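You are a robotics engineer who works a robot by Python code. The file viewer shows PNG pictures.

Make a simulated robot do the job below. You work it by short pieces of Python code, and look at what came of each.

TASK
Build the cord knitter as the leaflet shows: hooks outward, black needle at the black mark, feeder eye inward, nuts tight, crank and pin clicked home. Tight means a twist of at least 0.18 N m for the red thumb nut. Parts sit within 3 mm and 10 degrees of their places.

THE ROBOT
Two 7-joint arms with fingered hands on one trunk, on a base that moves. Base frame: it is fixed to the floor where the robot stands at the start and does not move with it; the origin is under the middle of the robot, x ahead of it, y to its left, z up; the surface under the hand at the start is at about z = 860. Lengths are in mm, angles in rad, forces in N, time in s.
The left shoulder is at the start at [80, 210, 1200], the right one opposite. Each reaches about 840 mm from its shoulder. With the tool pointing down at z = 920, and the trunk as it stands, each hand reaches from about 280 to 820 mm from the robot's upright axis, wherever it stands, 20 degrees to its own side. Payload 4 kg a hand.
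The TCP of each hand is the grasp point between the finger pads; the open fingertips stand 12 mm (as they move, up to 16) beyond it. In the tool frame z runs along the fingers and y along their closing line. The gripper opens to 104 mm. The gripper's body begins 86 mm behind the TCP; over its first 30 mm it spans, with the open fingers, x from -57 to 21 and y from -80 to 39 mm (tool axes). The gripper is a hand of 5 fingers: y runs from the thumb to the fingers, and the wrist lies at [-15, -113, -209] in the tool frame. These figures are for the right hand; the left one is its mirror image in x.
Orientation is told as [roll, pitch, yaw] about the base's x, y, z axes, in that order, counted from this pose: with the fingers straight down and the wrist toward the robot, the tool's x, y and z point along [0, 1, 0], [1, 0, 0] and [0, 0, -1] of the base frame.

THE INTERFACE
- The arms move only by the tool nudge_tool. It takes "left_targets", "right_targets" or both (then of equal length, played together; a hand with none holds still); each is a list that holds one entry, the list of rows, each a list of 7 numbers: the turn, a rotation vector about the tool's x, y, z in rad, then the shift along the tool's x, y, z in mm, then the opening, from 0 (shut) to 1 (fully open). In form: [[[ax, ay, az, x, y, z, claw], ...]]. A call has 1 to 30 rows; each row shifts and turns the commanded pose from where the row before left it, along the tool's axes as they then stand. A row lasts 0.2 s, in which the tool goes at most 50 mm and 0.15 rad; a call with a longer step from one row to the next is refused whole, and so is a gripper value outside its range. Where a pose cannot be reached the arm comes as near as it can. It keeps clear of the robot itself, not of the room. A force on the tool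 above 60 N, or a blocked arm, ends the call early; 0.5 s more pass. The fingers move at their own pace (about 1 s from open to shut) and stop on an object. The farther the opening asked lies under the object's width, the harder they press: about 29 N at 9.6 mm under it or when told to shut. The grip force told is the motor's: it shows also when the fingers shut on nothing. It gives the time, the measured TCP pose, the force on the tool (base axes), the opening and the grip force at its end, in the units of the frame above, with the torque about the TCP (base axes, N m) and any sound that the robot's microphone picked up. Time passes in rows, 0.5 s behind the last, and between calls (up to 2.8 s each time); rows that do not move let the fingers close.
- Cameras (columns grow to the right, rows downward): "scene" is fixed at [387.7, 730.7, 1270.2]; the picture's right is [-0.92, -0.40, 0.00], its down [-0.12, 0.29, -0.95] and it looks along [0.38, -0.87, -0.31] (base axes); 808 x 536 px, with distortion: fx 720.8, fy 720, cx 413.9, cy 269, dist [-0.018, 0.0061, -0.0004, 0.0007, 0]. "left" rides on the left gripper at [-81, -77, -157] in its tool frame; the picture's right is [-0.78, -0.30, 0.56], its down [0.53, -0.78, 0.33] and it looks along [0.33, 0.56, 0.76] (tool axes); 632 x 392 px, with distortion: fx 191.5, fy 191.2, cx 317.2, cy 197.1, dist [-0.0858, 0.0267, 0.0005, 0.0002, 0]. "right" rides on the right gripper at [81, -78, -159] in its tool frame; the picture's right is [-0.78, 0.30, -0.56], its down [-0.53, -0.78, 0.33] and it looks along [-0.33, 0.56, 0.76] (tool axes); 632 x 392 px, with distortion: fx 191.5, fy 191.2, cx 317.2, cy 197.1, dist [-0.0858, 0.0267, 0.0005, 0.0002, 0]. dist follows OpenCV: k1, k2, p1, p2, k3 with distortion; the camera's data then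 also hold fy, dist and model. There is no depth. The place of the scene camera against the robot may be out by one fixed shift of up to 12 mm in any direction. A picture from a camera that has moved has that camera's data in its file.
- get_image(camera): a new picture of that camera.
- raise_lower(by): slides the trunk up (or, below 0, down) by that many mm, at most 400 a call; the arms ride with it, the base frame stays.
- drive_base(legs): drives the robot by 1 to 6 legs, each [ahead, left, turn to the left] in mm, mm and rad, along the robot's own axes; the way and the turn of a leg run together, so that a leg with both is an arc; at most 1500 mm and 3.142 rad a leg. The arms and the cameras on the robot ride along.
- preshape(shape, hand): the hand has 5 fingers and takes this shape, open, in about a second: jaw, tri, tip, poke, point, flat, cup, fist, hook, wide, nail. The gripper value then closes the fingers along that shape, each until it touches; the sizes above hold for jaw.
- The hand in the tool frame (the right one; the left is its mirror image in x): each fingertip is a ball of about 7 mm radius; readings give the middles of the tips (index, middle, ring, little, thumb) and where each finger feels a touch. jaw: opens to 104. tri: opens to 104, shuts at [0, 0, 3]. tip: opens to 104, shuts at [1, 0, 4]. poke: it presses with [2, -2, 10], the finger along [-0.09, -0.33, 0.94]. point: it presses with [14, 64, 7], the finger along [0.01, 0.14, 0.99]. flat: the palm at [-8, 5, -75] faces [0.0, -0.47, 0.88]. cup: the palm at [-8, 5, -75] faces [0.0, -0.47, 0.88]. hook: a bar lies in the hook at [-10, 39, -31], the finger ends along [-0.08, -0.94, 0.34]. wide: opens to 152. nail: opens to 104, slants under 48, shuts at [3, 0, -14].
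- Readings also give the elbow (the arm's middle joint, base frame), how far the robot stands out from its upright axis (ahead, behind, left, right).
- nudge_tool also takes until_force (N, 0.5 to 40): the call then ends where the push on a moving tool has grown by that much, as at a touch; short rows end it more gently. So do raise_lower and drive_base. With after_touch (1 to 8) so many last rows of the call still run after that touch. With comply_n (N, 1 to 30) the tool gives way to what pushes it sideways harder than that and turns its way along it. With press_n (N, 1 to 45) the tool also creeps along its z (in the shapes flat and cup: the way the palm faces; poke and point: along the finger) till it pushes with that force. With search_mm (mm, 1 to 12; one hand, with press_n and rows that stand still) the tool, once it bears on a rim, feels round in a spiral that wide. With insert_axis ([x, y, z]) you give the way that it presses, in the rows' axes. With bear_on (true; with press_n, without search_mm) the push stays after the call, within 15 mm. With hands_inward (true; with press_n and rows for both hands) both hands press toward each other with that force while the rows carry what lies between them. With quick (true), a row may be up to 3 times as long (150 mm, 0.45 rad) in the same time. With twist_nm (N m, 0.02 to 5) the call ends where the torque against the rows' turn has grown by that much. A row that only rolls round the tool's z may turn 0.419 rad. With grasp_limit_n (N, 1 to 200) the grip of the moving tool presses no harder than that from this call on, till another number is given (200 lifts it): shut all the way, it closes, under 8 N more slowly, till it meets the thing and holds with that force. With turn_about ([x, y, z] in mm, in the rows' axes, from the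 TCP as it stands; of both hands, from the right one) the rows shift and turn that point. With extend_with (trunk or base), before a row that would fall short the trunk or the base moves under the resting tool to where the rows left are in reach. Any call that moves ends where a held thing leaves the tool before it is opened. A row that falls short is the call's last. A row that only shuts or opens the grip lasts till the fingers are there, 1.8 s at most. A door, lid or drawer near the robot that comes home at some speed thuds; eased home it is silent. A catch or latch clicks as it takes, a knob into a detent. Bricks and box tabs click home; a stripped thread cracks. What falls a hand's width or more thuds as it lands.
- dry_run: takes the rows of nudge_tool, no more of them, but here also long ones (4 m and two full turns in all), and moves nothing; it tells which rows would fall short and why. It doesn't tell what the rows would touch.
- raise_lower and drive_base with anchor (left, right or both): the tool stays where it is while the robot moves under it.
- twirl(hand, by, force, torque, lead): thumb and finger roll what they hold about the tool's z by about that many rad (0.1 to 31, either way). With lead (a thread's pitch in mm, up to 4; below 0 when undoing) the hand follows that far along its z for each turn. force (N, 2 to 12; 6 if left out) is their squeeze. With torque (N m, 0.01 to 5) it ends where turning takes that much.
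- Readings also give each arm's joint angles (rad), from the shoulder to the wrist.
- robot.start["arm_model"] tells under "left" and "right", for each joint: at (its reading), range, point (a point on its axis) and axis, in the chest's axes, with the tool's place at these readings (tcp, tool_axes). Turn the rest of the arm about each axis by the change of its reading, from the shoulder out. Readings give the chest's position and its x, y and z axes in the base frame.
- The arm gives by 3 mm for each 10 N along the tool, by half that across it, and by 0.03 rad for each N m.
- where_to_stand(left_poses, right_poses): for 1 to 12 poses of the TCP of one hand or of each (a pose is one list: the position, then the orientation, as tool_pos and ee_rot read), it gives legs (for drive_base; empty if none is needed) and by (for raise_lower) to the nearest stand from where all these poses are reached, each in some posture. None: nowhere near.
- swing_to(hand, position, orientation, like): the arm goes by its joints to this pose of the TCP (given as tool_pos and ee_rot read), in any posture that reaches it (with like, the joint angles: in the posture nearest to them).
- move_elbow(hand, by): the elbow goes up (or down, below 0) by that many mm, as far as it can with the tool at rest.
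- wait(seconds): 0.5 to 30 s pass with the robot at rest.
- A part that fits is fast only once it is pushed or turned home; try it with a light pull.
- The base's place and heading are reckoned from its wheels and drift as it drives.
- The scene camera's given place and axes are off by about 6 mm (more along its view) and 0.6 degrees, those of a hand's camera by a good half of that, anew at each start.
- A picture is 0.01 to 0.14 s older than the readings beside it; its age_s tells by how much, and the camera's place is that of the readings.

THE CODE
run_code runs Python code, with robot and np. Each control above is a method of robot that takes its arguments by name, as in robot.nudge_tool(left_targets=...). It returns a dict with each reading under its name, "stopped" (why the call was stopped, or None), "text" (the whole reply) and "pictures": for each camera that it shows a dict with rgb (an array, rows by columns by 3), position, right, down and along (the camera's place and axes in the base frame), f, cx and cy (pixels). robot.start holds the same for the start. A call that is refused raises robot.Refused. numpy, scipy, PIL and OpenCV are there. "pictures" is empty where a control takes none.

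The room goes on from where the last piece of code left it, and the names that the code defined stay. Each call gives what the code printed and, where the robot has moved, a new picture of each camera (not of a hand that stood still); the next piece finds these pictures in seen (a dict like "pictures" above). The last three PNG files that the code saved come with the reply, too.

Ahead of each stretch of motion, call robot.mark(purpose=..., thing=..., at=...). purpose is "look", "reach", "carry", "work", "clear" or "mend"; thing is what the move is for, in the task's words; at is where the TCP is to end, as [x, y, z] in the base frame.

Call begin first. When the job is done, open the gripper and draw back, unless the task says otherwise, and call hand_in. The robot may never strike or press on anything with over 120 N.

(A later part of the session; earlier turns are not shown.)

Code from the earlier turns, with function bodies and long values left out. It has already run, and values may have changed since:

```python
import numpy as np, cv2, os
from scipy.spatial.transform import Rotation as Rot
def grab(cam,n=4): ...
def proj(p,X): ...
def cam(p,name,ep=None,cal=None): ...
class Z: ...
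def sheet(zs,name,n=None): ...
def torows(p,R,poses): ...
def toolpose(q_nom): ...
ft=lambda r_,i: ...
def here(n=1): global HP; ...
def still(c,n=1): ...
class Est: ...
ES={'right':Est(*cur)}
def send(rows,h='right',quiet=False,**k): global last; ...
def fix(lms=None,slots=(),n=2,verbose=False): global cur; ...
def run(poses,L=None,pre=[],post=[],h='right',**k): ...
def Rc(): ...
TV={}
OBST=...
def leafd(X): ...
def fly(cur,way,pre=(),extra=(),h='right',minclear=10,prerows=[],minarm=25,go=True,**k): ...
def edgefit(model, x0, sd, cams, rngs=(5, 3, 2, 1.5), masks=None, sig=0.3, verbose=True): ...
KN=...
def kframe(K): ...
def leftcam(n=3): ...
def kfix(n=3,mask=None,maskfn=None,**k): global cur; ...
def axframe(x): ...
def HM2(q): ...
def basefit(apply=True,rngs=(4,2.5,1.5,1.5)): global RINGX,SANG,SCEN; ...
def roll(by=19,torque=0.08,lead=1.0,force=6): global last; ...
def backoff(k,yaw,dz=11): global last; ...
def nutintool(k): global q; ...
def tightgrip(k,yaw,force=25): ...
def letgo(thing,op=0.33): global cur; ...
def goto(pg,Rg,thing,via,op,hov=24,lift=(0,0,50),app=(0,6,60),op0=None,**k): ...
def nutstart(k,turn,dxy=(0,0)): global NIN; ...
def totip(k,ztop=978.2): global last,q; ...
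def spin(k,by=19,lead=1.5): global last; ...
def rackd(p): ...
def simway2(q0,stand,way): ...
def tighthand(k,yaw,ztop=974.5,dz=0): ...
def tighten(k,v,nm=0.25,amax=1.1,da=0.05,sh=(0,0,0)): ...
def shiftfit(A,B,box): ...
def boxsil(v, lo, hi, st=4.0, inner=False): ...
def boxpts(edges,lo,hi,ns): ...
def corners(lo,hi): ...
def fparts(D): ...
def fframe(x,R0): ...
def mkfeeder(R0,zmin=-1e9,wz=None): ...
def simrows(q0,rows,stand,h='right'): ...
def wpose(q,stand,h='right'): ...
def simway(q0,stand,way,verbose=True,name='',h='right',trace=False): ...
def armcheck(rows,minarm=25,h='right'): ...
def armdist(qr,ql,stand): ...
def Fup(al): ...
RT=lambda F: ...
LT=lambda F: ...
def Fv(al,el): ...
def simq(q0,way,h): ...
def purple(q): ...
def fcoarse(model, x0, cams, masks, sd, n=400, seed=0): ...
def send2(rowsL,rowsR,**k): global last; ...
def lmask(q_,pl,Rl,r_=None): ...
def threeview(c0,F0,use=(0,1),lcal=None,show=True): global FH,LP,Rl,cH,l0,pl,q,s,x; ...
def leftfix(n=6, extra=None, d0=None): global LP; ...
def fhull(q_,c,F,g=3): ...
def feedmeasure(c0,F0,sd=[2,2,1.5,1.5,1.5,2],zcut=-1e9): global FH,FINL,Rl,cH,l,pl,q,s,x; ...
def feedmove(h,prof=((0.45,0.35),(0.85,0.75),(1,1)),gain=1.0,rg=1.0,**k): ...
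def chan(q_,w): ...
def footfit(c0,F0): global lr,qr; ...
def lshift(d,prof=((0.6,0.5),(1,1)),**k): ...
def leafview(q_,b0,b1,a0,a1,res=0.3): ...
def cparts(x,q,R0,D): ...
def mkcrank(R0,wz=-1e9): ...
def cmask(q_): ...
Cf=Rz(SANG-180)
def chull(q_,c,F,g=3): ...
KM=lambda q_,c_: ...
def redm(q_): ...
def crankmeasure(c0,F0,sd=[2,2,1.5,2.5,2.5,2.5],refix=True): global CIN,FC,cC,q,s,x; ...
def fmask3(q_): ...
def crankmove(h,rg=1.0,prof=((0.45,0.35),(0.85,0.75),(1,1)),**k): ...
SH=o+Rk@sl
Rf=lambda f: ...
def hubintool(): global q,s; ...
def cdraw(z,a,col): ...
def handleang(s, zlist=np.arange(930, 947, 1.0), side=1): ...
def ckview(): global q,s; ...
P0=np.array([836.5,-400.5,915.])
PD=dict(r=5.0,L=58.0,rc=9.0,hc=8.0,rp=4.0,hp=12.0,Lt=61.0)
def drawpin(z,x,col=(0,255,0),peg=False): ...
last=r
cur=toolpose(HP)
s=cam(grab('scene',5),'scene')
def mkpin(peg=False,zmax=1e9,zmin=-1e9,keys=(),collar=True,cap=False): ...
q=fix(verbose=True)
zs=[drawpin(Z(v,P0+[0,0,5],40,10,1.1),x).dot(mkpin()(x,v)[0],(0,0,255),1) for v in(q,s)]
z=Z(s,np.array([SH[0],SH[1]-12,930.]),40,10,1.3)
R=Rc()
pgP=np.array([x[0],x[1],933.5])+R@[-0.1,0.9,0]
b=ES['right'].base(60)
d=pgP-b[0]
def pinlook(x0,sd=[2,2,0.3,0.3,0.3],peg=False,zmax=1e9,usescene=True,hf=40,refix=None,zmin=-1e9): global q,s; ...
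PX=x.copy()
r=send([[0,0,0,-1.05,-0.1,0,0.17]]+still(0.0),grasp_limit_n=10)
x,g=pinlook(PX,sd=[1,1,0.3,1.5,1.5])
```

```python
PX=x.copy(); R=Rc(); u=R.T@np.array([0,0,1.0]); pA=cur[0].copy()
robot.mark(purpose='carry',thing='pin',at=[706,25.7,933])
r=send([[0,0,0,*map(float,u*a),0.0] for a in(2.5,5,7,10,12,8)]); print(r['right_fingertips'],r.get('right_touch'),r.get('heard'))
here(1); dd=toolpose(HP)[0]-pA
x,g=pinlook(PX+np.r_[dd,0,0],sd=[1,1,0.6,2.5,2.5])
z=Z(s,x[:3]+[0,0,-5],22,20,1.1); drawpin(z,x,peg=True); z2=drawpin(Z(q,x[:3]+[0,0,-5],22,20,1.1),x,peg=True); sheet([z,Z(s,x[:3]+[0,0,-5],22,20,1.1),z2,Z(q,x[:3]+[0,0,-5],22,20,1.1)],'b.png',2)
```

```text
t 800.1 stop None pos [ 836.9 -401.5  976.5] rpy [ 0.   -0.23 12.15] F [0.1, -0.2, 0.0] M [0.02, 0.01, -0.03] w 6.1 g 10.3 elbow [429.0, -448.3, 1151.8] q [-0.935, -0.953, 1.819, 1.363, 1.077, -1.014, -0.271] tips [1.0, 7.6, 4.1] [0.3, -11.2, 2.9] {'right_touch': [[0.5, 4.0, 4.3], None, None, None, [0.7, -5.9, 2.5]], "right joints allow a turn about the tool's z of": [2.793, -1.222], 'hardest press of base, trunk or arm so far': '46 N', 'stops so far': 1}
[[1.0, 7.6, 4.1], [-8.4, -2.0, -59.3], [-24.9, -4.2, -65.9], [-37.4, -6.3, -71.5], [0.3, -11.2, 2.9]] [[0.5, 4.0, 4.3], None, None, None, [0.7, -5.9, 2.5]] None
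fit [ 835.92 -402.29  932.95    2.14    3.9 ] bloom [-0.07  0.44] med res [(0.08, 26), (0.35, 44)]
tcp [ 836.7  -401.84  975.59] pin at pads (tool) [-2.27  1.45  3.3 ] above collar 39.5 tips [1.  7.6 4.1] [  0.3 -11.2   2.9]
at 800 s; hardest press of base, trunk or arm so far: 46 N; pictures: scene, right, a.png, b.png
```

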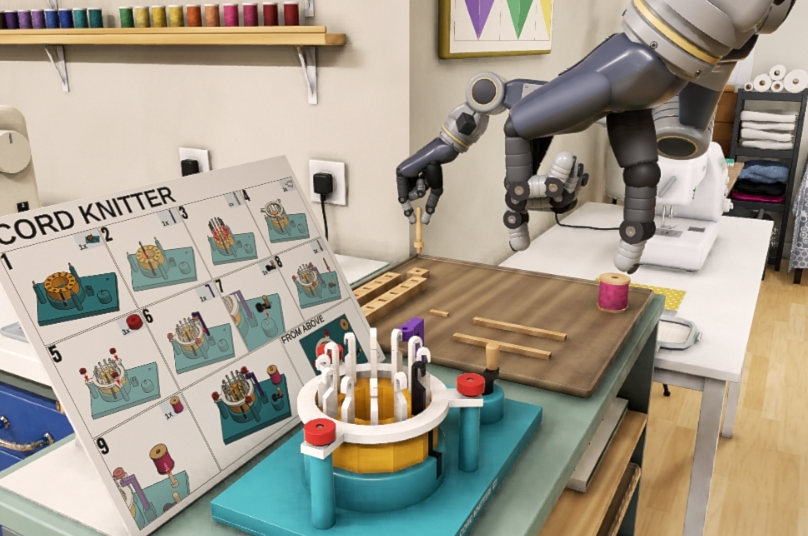

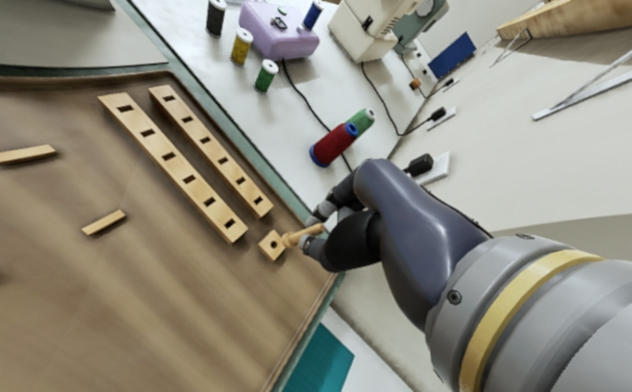

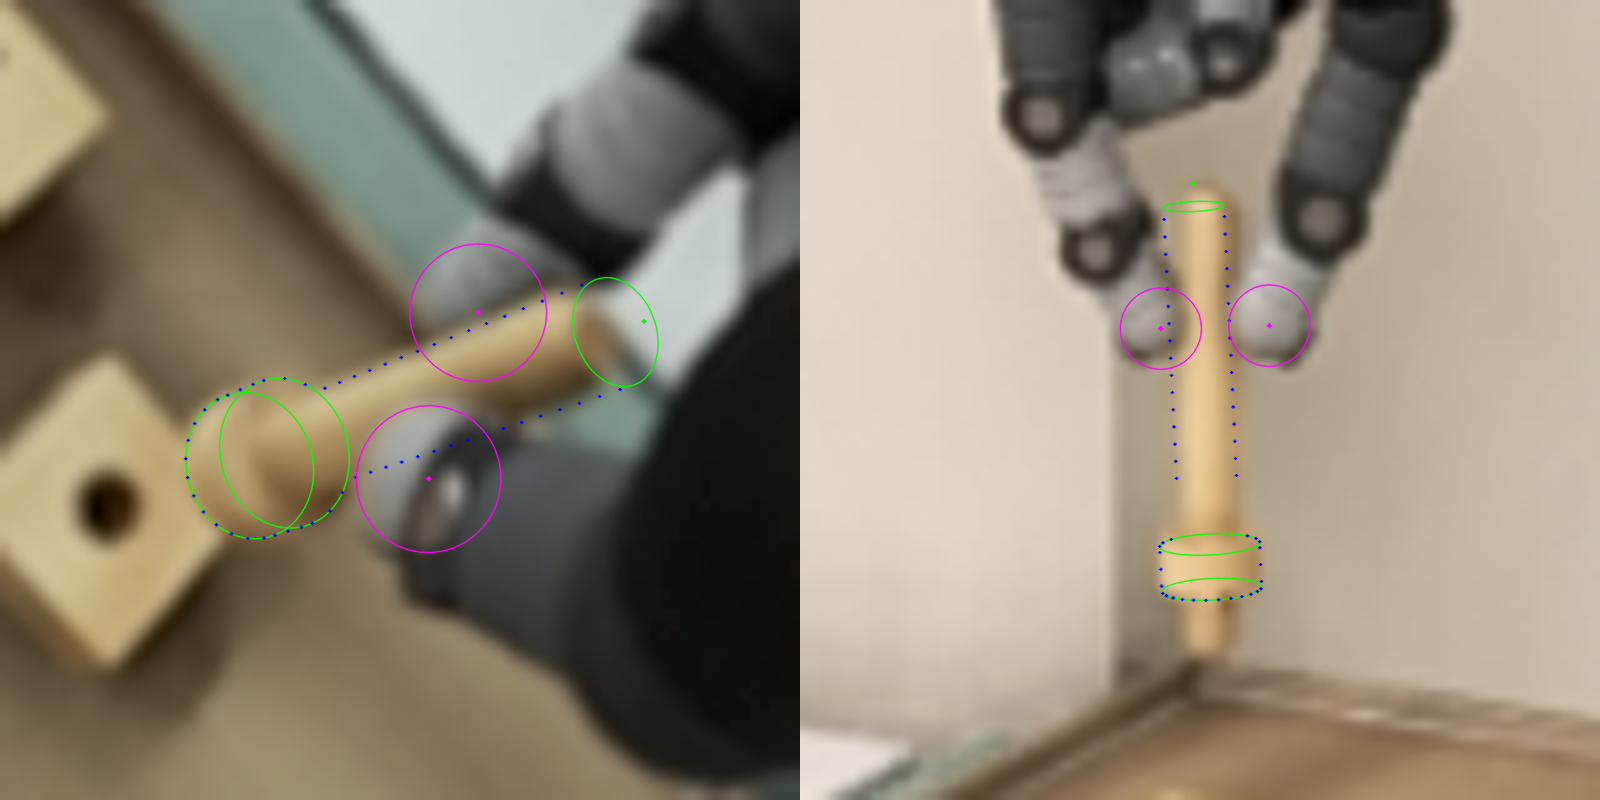

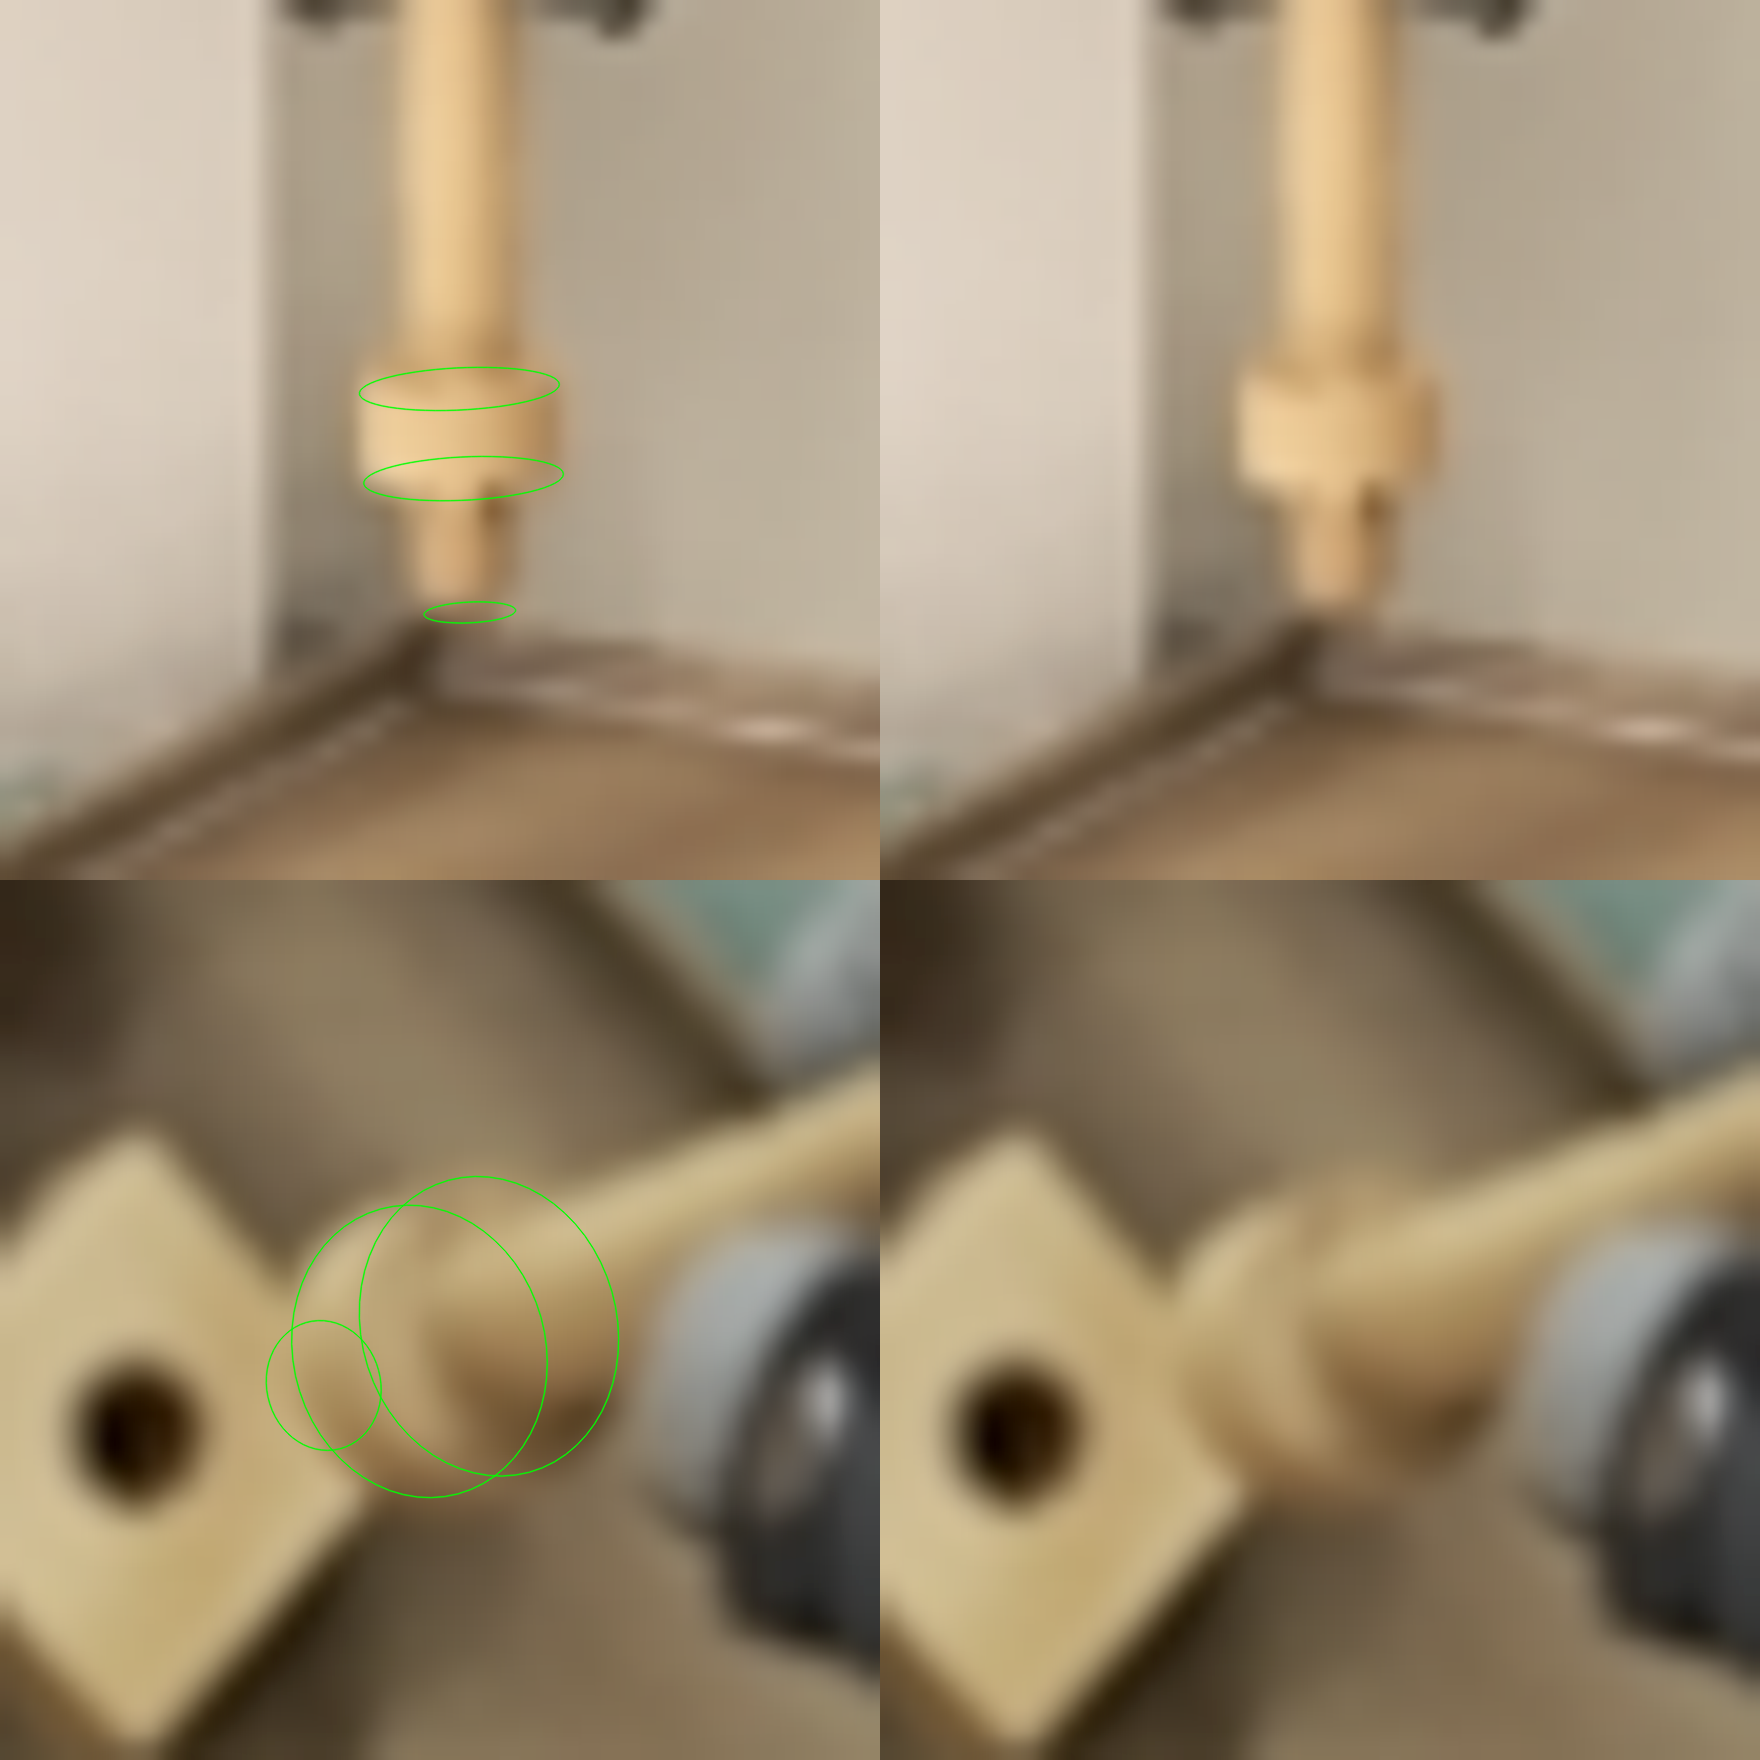

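```python
PD.update(hc=8.8,rc=8.9,hp=10.5)
wood=lambda v:chan(v,(2.2,0,-2.2,0))
x=edgefit(mkpin(peg=False),PX+np.r_[dd,0,0]+[0,0,0.5,0,0],[1,1,0.6,1.5,1.5],[q,wood(s)],rngs=(1.5,1.2),masks=[fmask3(q),fmask3(s)])
def pinrel(x):
    c,Rp=axframe(x); return cur[1].T@(c-cur[0]),cur[1].T@Rp[:,2]
def pinabs(o,a):
    A=cur[1]@a; return np.r_[cur[0]+cur[1]@o,np.degrees(-A[1]),np.degrees(A[0])]
PIN=pinrel(x); print(PIN); TV['pinup']=(q,s,cur,x)
R=Rc(); foot=PIN[0]-(PD['hc']+PD['hp'])*PIN[1]; print('foot in tool',foot)
K0,KR=kframe(KN); PH=K0+KR@[KN['px'],KN['py'],0]+[0,0,KN['zp']]; print(PH)
if np.abs(foot[:2]-[0.3,-1]).max()>3: raise RuntimeError('odd')
pg=PH+[0,0,12]-R@foot; OBST.pop('pin',None)
r=fly(cur,[((722,-140,992),R,0.0),(pg+[0,-10,18],R,0.0),(pg,R,0.0)],extra=[[0,0,30,6],[0,0,48,9],[0,0,60,5]],blend=0.6,vmax=42); print(r['right_fingertips'],r.get('right_touch'),r.get('heard'))
def pinfix():
    return kfix(6,maskfn=lambda q_,c_:KM(q_,c_)|HM2(q_)|phull(q_,c_)|chull(q_,np.array([SH[0],SH[1],924.8]),Cf),verbose=True)
def phull(q_,c_):
    m=np.zeros(q_['rgb'].shape[:2],np.uint8); t=np.linspace(0,2*np.pi,16)[:,None]; U=[]
    for zz in(-20,65): U.append(proj(q_,c_[0]+(PIN[0]+zz*PIN[1]+12*(np.cos(t)*[1,0,0]+np.sin(t)*[0,1,0]))@c_[1].T))
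    cv2.fillConvexPoly(m,cv2.convexHull(np.vstack(U).round().astype('i4')),1); return m
q=pinfix(); s=cam(grab('scene',6),'scene'); l=leftcam(6); x0=pinabs(*PIN); print(cur[0],x0)
zs=[drawpin(Z(v,x0[:3]+[0,0,10],hf,400//hf,1.1),x0,peg=True).circ(PH,4.35,(255,0,0)) for v,hf in((q,40),(s,40),(l,25))]; sheet(zs,'a.png',2)
```

```text
fit [ 835.8  -402.29  933.88    0.17    0.93] bloom [-0.05  0.1 ] med res [(0.06, 27), (0.1, 43)]
(array([-0.16, -1.09, 41.7 ]), array([-0.01,  0.02, -1.  ]))
foot in tool [ 0.01 -1.43 61.  ]
[705.93  25.73 882.25]
13 rows; leaflet clearance 58; every row is in reach
arm: err 0.0 clear 76 (spool) lim 0.01 elbow [ 508. -283. 1071.] q [-1.86 -0.53  1.7   1.8  -0.   -1.47  0.96]
t 803.2 stop None pos [705.   24.3 957.1] rpy [-0.11 -0.23 12.09] F [0.0, 0.8, -0.5] M [0.02, 0.0, -0.01] w 7.0 g 10.1 elbow [506.2, -283.3, 1069.9] q [-1.854, -0.517, 1.709, 1.819, -0.007, -1.484, 0.951] tips [1.0, 7.6, 4.1] [0.0, -10.3, 1.8] {'right_touch': [[0.6, 3.8, 4.0], None, None, None, [-0.5, -5.9, 2.9]], "right joints allow a turn about the tool's z of": [0.0, -1.745], 'hardest press of base, trunk or arm so far': '46 N', 'stops so far': 1}
[[1.0, 7.6, 4.1], [-8.4, -2.0, -59.3], [-24.9, -4.2, -65.9], [-37.4, -6.3, -71.5], [0.0, -10.3, 1.8]] [[0.6, 3.8, 4.0], None, None, None, [-0.5, -5.9, 2.9]] None
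cam [ 0.02 -0.01  0.05] [-0.09  0.48  0.  ] {'boss': (24, 0.65), 'plate': (34, 0.07), 'so': (5, 0.93)}
[703.82  25.42 956.95] [702.92  24.88 915.24   0.05   0.91]
at 803 s; hardest press of base, trunk or arm so far: 46 N; pictures: scene, right, a.png
```

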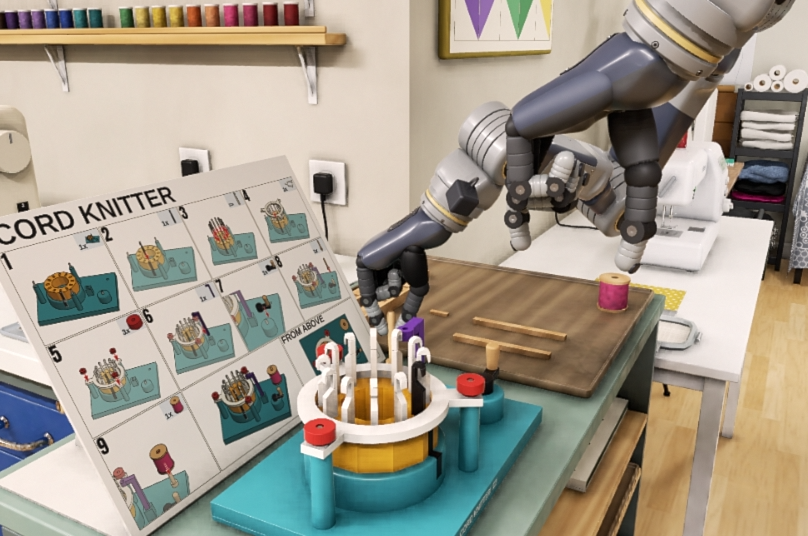

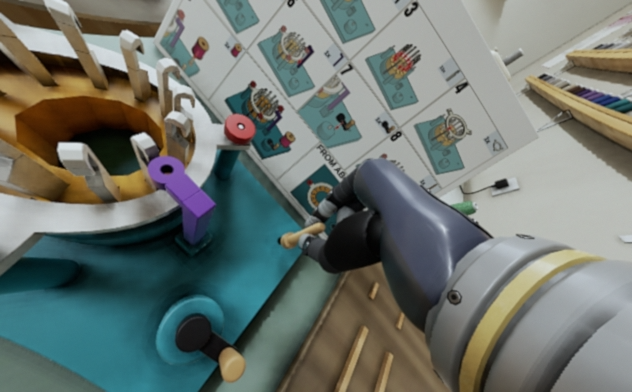

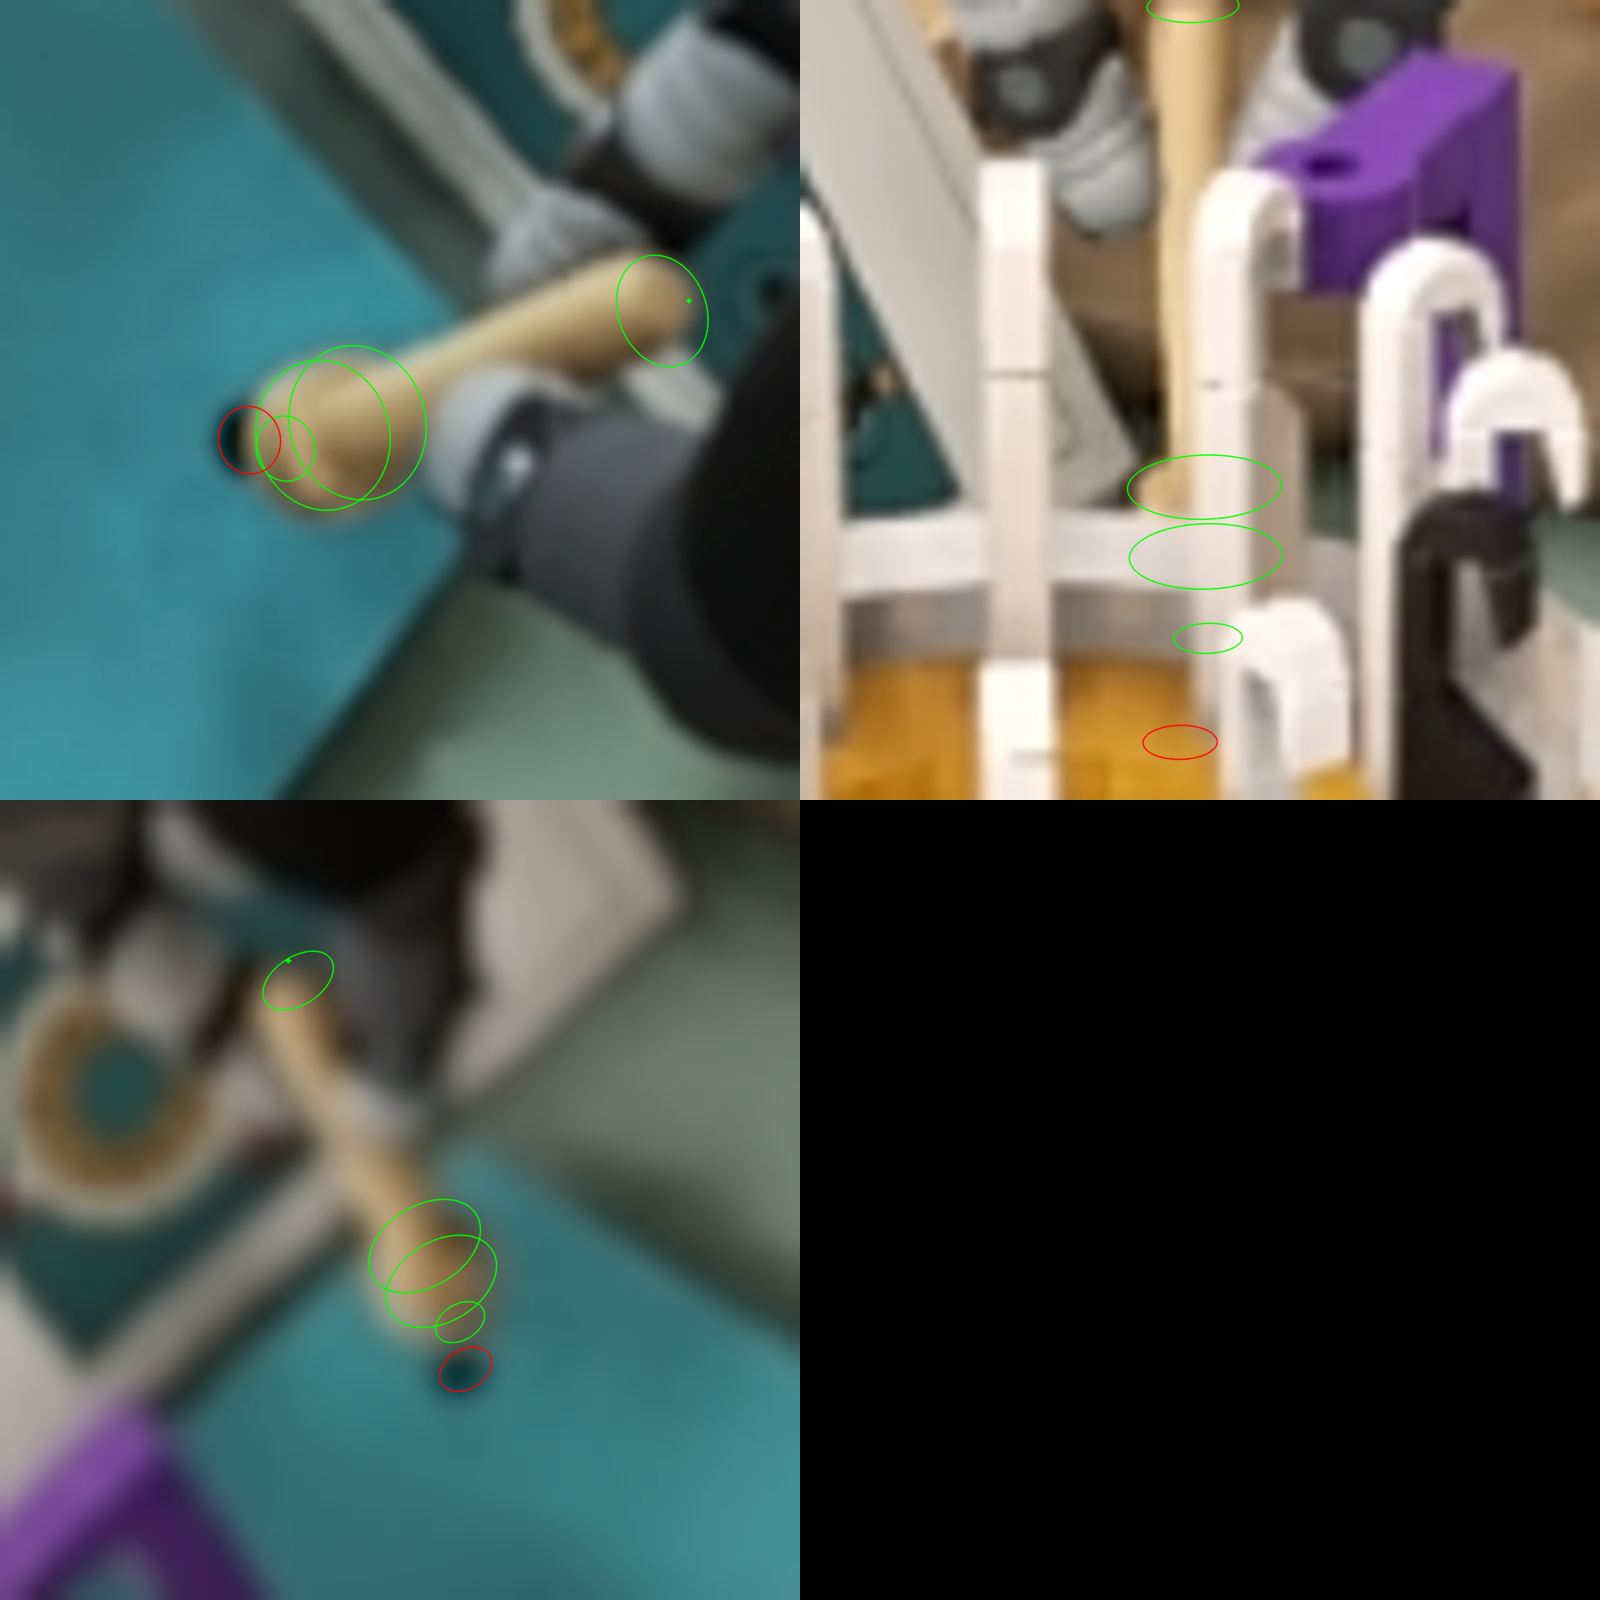

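```python
def holemodel(x,q_,xr=None):
    t=np.linspace(0,2*np.pi,40,endpoint=False); return np.c_[x[0]+x[2]*np.cos(t),x[1]+x[2]*np.sin(t),np.full(40,PH[2])],np.c_[-np.sin(t),np.cos(t),0*t]
def woodm(v,k=3):
    a=v['rgb'].astype(int); return cv2.dilate((a[...,0]>a[...,2]*0.85).astype('u1')&(a[...,0]>50),np.ones((k,k),'u1')).astype('u1')
xh=edgefit(holemodel,[PH[0],PH[1],4.4],[1.5,1.5,0.15],[q],rngs=(1.5,1.2,1.0),masks=[woodm(q)])
# left view: hole centre by darkness
def darkc(v,X,rad=3.0):
    u=proj(v,X)[0]; g=v['rgb'].astype(float); g=g[...,1]+g[...,2]-1.0*g[...,0]*0
    for it in range(4):
        yy,xx=np.mgrid[int(u[1])-6:int(u[1])+8,int(u[0])-6:int(u[0])+8]; G=g[yy,xx]; d=np.hypot(xx-u[0],yy-u[1]); bg=np.median(G[(d>3.5)&(d<6)])
        w=np.clip(bg*0.88-G,0,None)*(d<rad); u=np.array([(w*xx).sum(),(w*yy).sum()])/w.sum()
    return u
H3=np.r_[xh[:2],PH[2]]; ul=darkc(l,H3); print('left hole',ul,proj(l,H3))
l2=dict(l); l2['cx']=l['cx']+(ul-proj(l,H3)[0])[0]; l2['cy']=l['cy']+(ul-proj(l,H3)[0])[1]
def smask(v):
    a=v['rgb'].astype(int); return cv2.dilate(((a.min(2)>185)|(a[...,2]>a[...,1]+25)).astype('u1'),np.ones((3,3),'u1'))
def pinfit(x0,cams,masks,sd=(2,2,0.6,2.5,2.5)):
    x=edgefit(mkpin(),x0,sd,cams,rngs=(2,1.5,1.2),masks=masks); c,Rp=axframe(x); f=c-(PD['hc']+PD['hp'])*Rp[:,2]
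    o,a=pinrel(x); g=o+a*(3.3-o[2])/a[2]; print('foot - hole',f-H3,'at pads',g,'above collar %.1f'%((3.3-o[2])/a[2])); return x,f
tl=lambda v:chan(v,(1.6,-0.3,-1.0,120))
xa,fa=pinfit(x0,[q],[fmask3(q)])
xb,fb=pinfit(x0,[q,wood(s)],[fmask3(q),fmask3(s)|smask(s)])
xc,fc=pinfit(x0,[q,wood(s),l2],[fmask3(q),fmask3(s)|smask(s),fmask3(l2)])
zs=[drawpin(Z(v,xc[:3]+[0,0,10],hf,400//hf,1.1),xc,peg=True).circ(H3,xh[2],(255,0,0)).dot(mkpin()(xc,v)[0],(0,0,255),1) for v,hf in((q,33),(s,40),(l2,25))]; zs.append(Z(q,H3,20,20,1.1).circ(H3,xh[2],(255,0,0))); sheet(zs,'a.png',2)
```

```text
fit [705.67  25.77   4.42] bloom [-0.05] med res [(0.07, 12)]
left hole [385.3 127.5] [[385.66 128.12]]
fit [701.56  25.25 915.2   -1.03   1.3 ] bloom [-0.09] med res [(0.08, 33)]
foot - hole [-4.55 -0.87 13.66] at pads [ 0.81 -1.26  3.3 ] above collar 38.5
fit [701.36  25.33 915.72  -0.33   2.97] bloom [-0.07 -0.15] med res [(0.08, 33), (0.22, 26)]
foot - hole [-5.31 -0.54 14.2 ] at pads [ 0.25 -0.47  3.3 ] above collar 38.0
fit [701.29  25.52 915.61  -0.52   2.77] bloom [ 0.03 -0.16 -0.21] med res [(0.14, 33), (0.28, 26), (0.35, 34)]
foot - hole [-5.31 -0.42 14.08] at pads [ 0.59 -0.59  3.3 ] above collar 38.1
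at 803 s; hardest press of base, trunk or arm so far: 46 N; pictures: a.png
```

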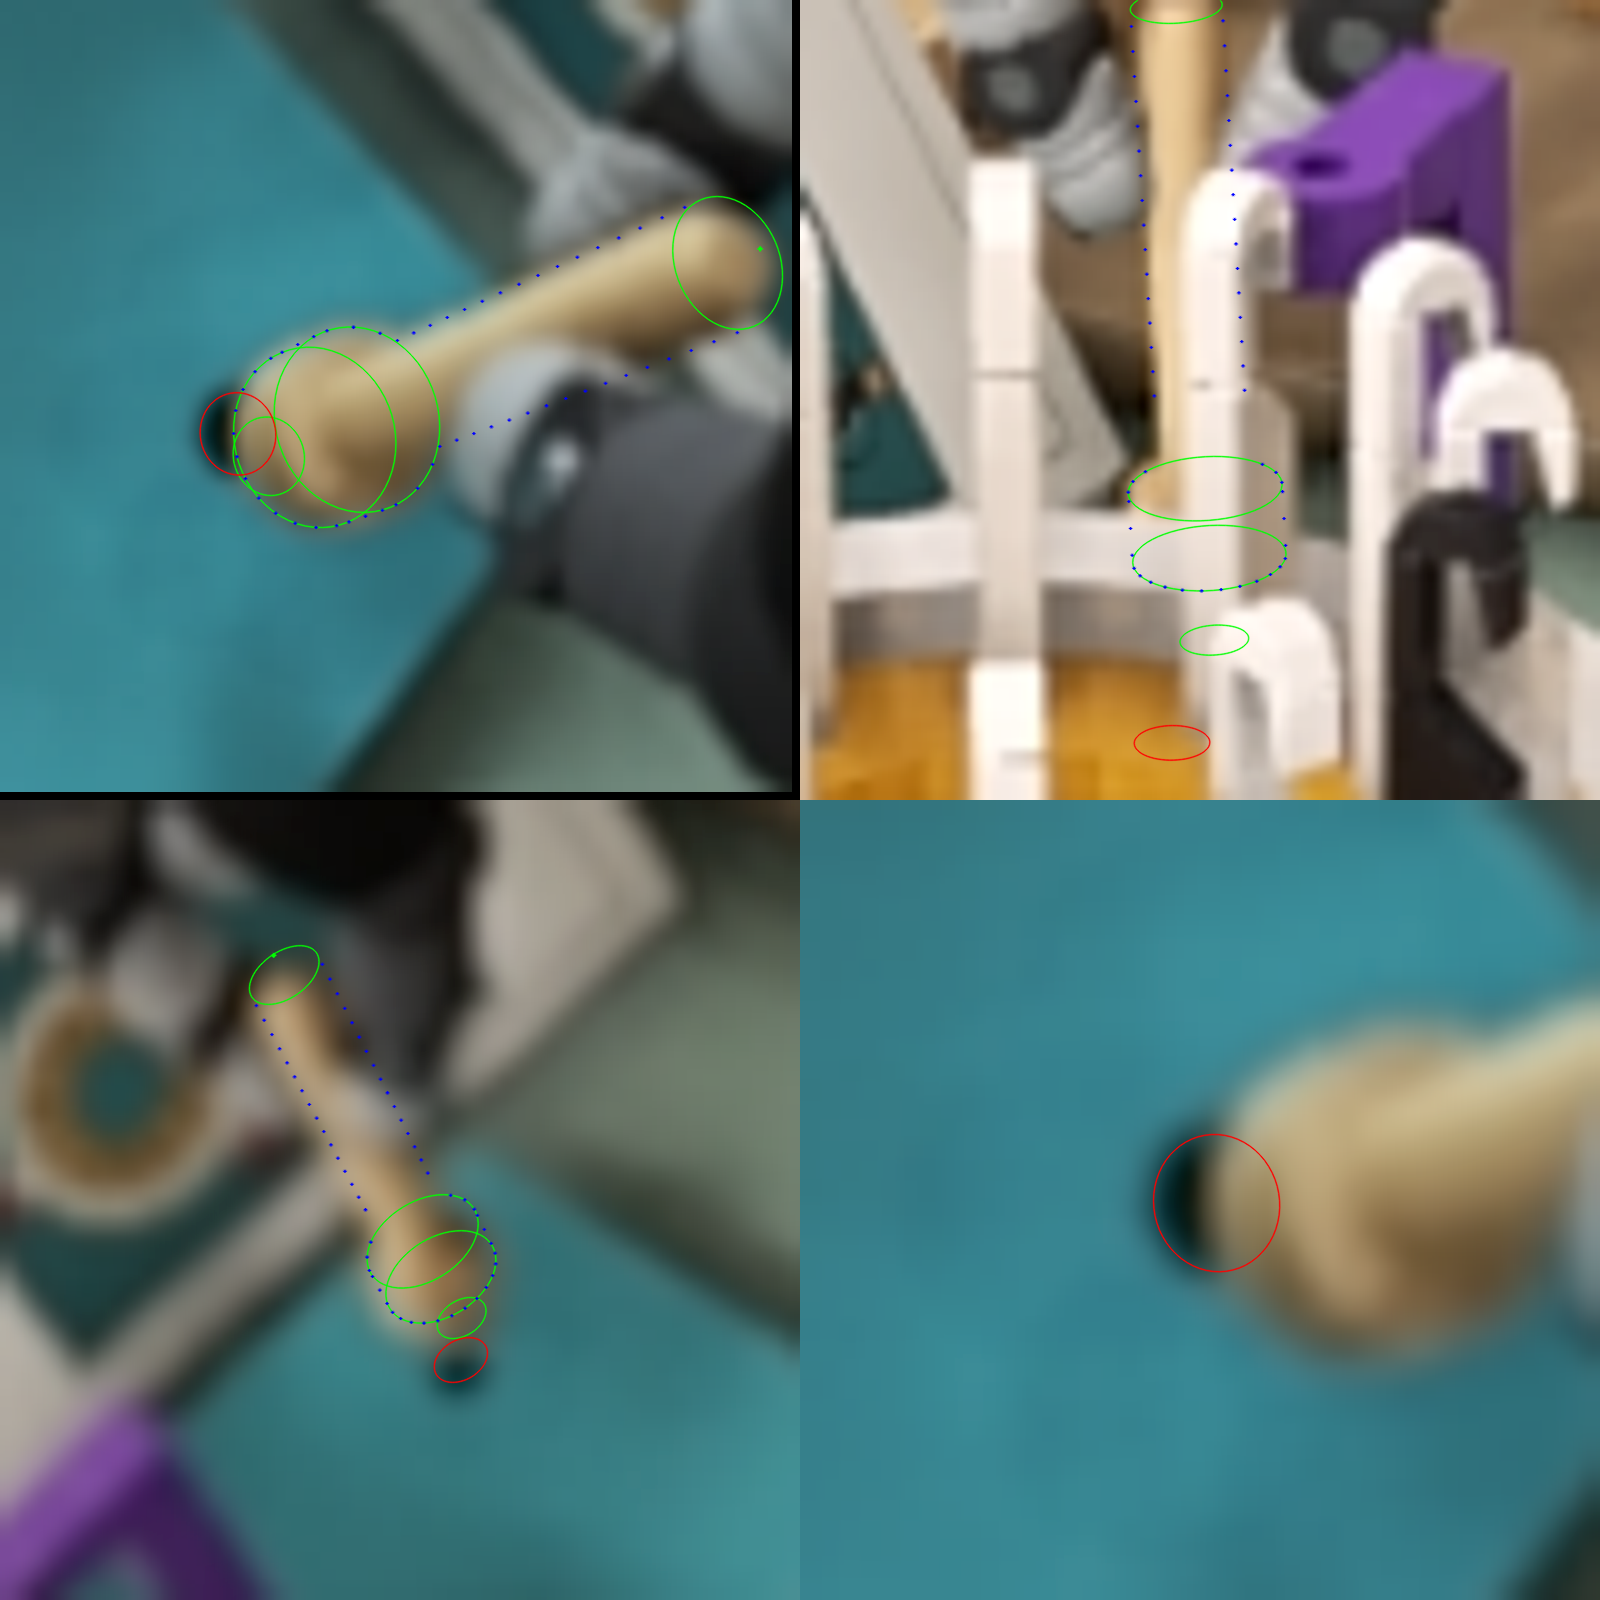

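```python
H3=np.array([705.75,25.77,882.25])
def pinmove(x,h,rg=1.0,prof=((0.4,0.3),(0.8,0.7),(1,1)),go=True,**k):
    R=Rc(); p=cur[0]; c,Rp=axframe(x); f=c-(PD['hc']+PD['hp'])*Rp[:,2]; dR=-np.radians([x[3],x[4],0])*rg; d=H3+[0,0,h]-f; poses=[]
    for a,bz in prof:
        Q=Rot.from_rotvec(a*dR).as_matrix(); poses.append((f+[a*d[0],a*d[1],bz*d[2]]+Q@(p-f),Q@R,0.0))
    rows=torows(p,R,poses); t=robot.dry_run(right_targets=[rows+[[0,0,0,0,0,8,0.0]]*2])['text'].split('\n')[0]; print(t)
    if 'every row' not in t: raise RuntimeError(t)
    ES['right']=Est(p,R); ES['right'].L=0; r=send(rows,**k); print(r.get('right_touch'),r.get('heard'))
def pincheck():
    global q,s,l,PIN
    q=pinfix(); s=cam(grab('scene',6),'scene'); l=leftcam(6); l['cx']+=-0.4; l['cy']+=0.3; x0=pinabs(*PIN); print(cur[0],x0)
    xa,fa=pinfit(x0,[q],[fmask3(q)],sd=(2,2,0.3,1.5,1.5))
    xb,fb=pinfit(x0,[q,wood(s)],[fmask3(q),fmask3(s)|smask(s)],sd=(2,2,0.3,1.5,1.5))
    zs=[drawpin(Z(v,xb[:3]+[0,0,10],hf,400//hf,1.1),xb,peg=True).circ(H3,4.4,(255,0,0)).dot(mkpin()(xb,v)[0],(0,0,255),1) for v,hf in((q,33),(s,40),(l,25))]; zs.append(Z(l,xb[:3]+[0,0,10],25,16,1.1)); sheet(zs,'a.png',2)
    return xb
xm=np.array([701.4,25.4,915.2,-0.5,2.5]); PIN=pinrel(xm)
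pinmove(xm,4.0); x=pincheck()
```

```text
every row is in reach
t 804.3 stop None pos [709.1  26.1 945.6] rpy [-0.06 -2.58 12.15] F [-0.8, -1.1, 0.5] M [0.02, 0.0, 0.04] w 7.0 g 9.6 elbow [495.0, -284.9, 1065.4] q [-1.805, -0.483, 1.653, 1.799, -0.075, -1.412, 0.963] tips [1.0, 7.6, 4.1] [0.0, -10.3, 1.8] {'right_touch': [[1.0, 3.4, 4.4], None, None, None, [-0.4, -5.5, 3.1]], "right joints allow a turn about the tool's z of": [0.0, -1.745], 'hardest press of base, trunk or arm so far': '46 N', 'stops so far': 1}
[[1.0, 3.4, 4.4], None, None, None, [-0.4, -5.5, 3.1]] None
cam [-0.    0.02  0.06] [ 0.26  0.1  -0.71] {'boss': (24, 0.28), 'plate': (28, 0.06), 'so': (4, 1.12)}
[708.67  26.17 944.73] [708.01  26.62 902.92   0.15   0.08]
fit [708.22  26.35 902.93   0.08   0.01] bloom [-0.13] med res [(0.08, 32)]
foot - hole [2.47 0.61 1.38] at pads [ 0.22 -0.55  3.3 ] above collar 38.5
fit [708.    26.29 903.57   0.65   1.4 ] bloom [-0.19  0.35] med res [(0.11, 31), (0.22, 22)]
foot - hole [1.78 0.74 2.03] at pads [-0.35  0.04  3.3 ] above collar 37.9
at 804 s; hardest press of base, trunk or arm so far: 46 N; pictures: scene, right, a.png
```

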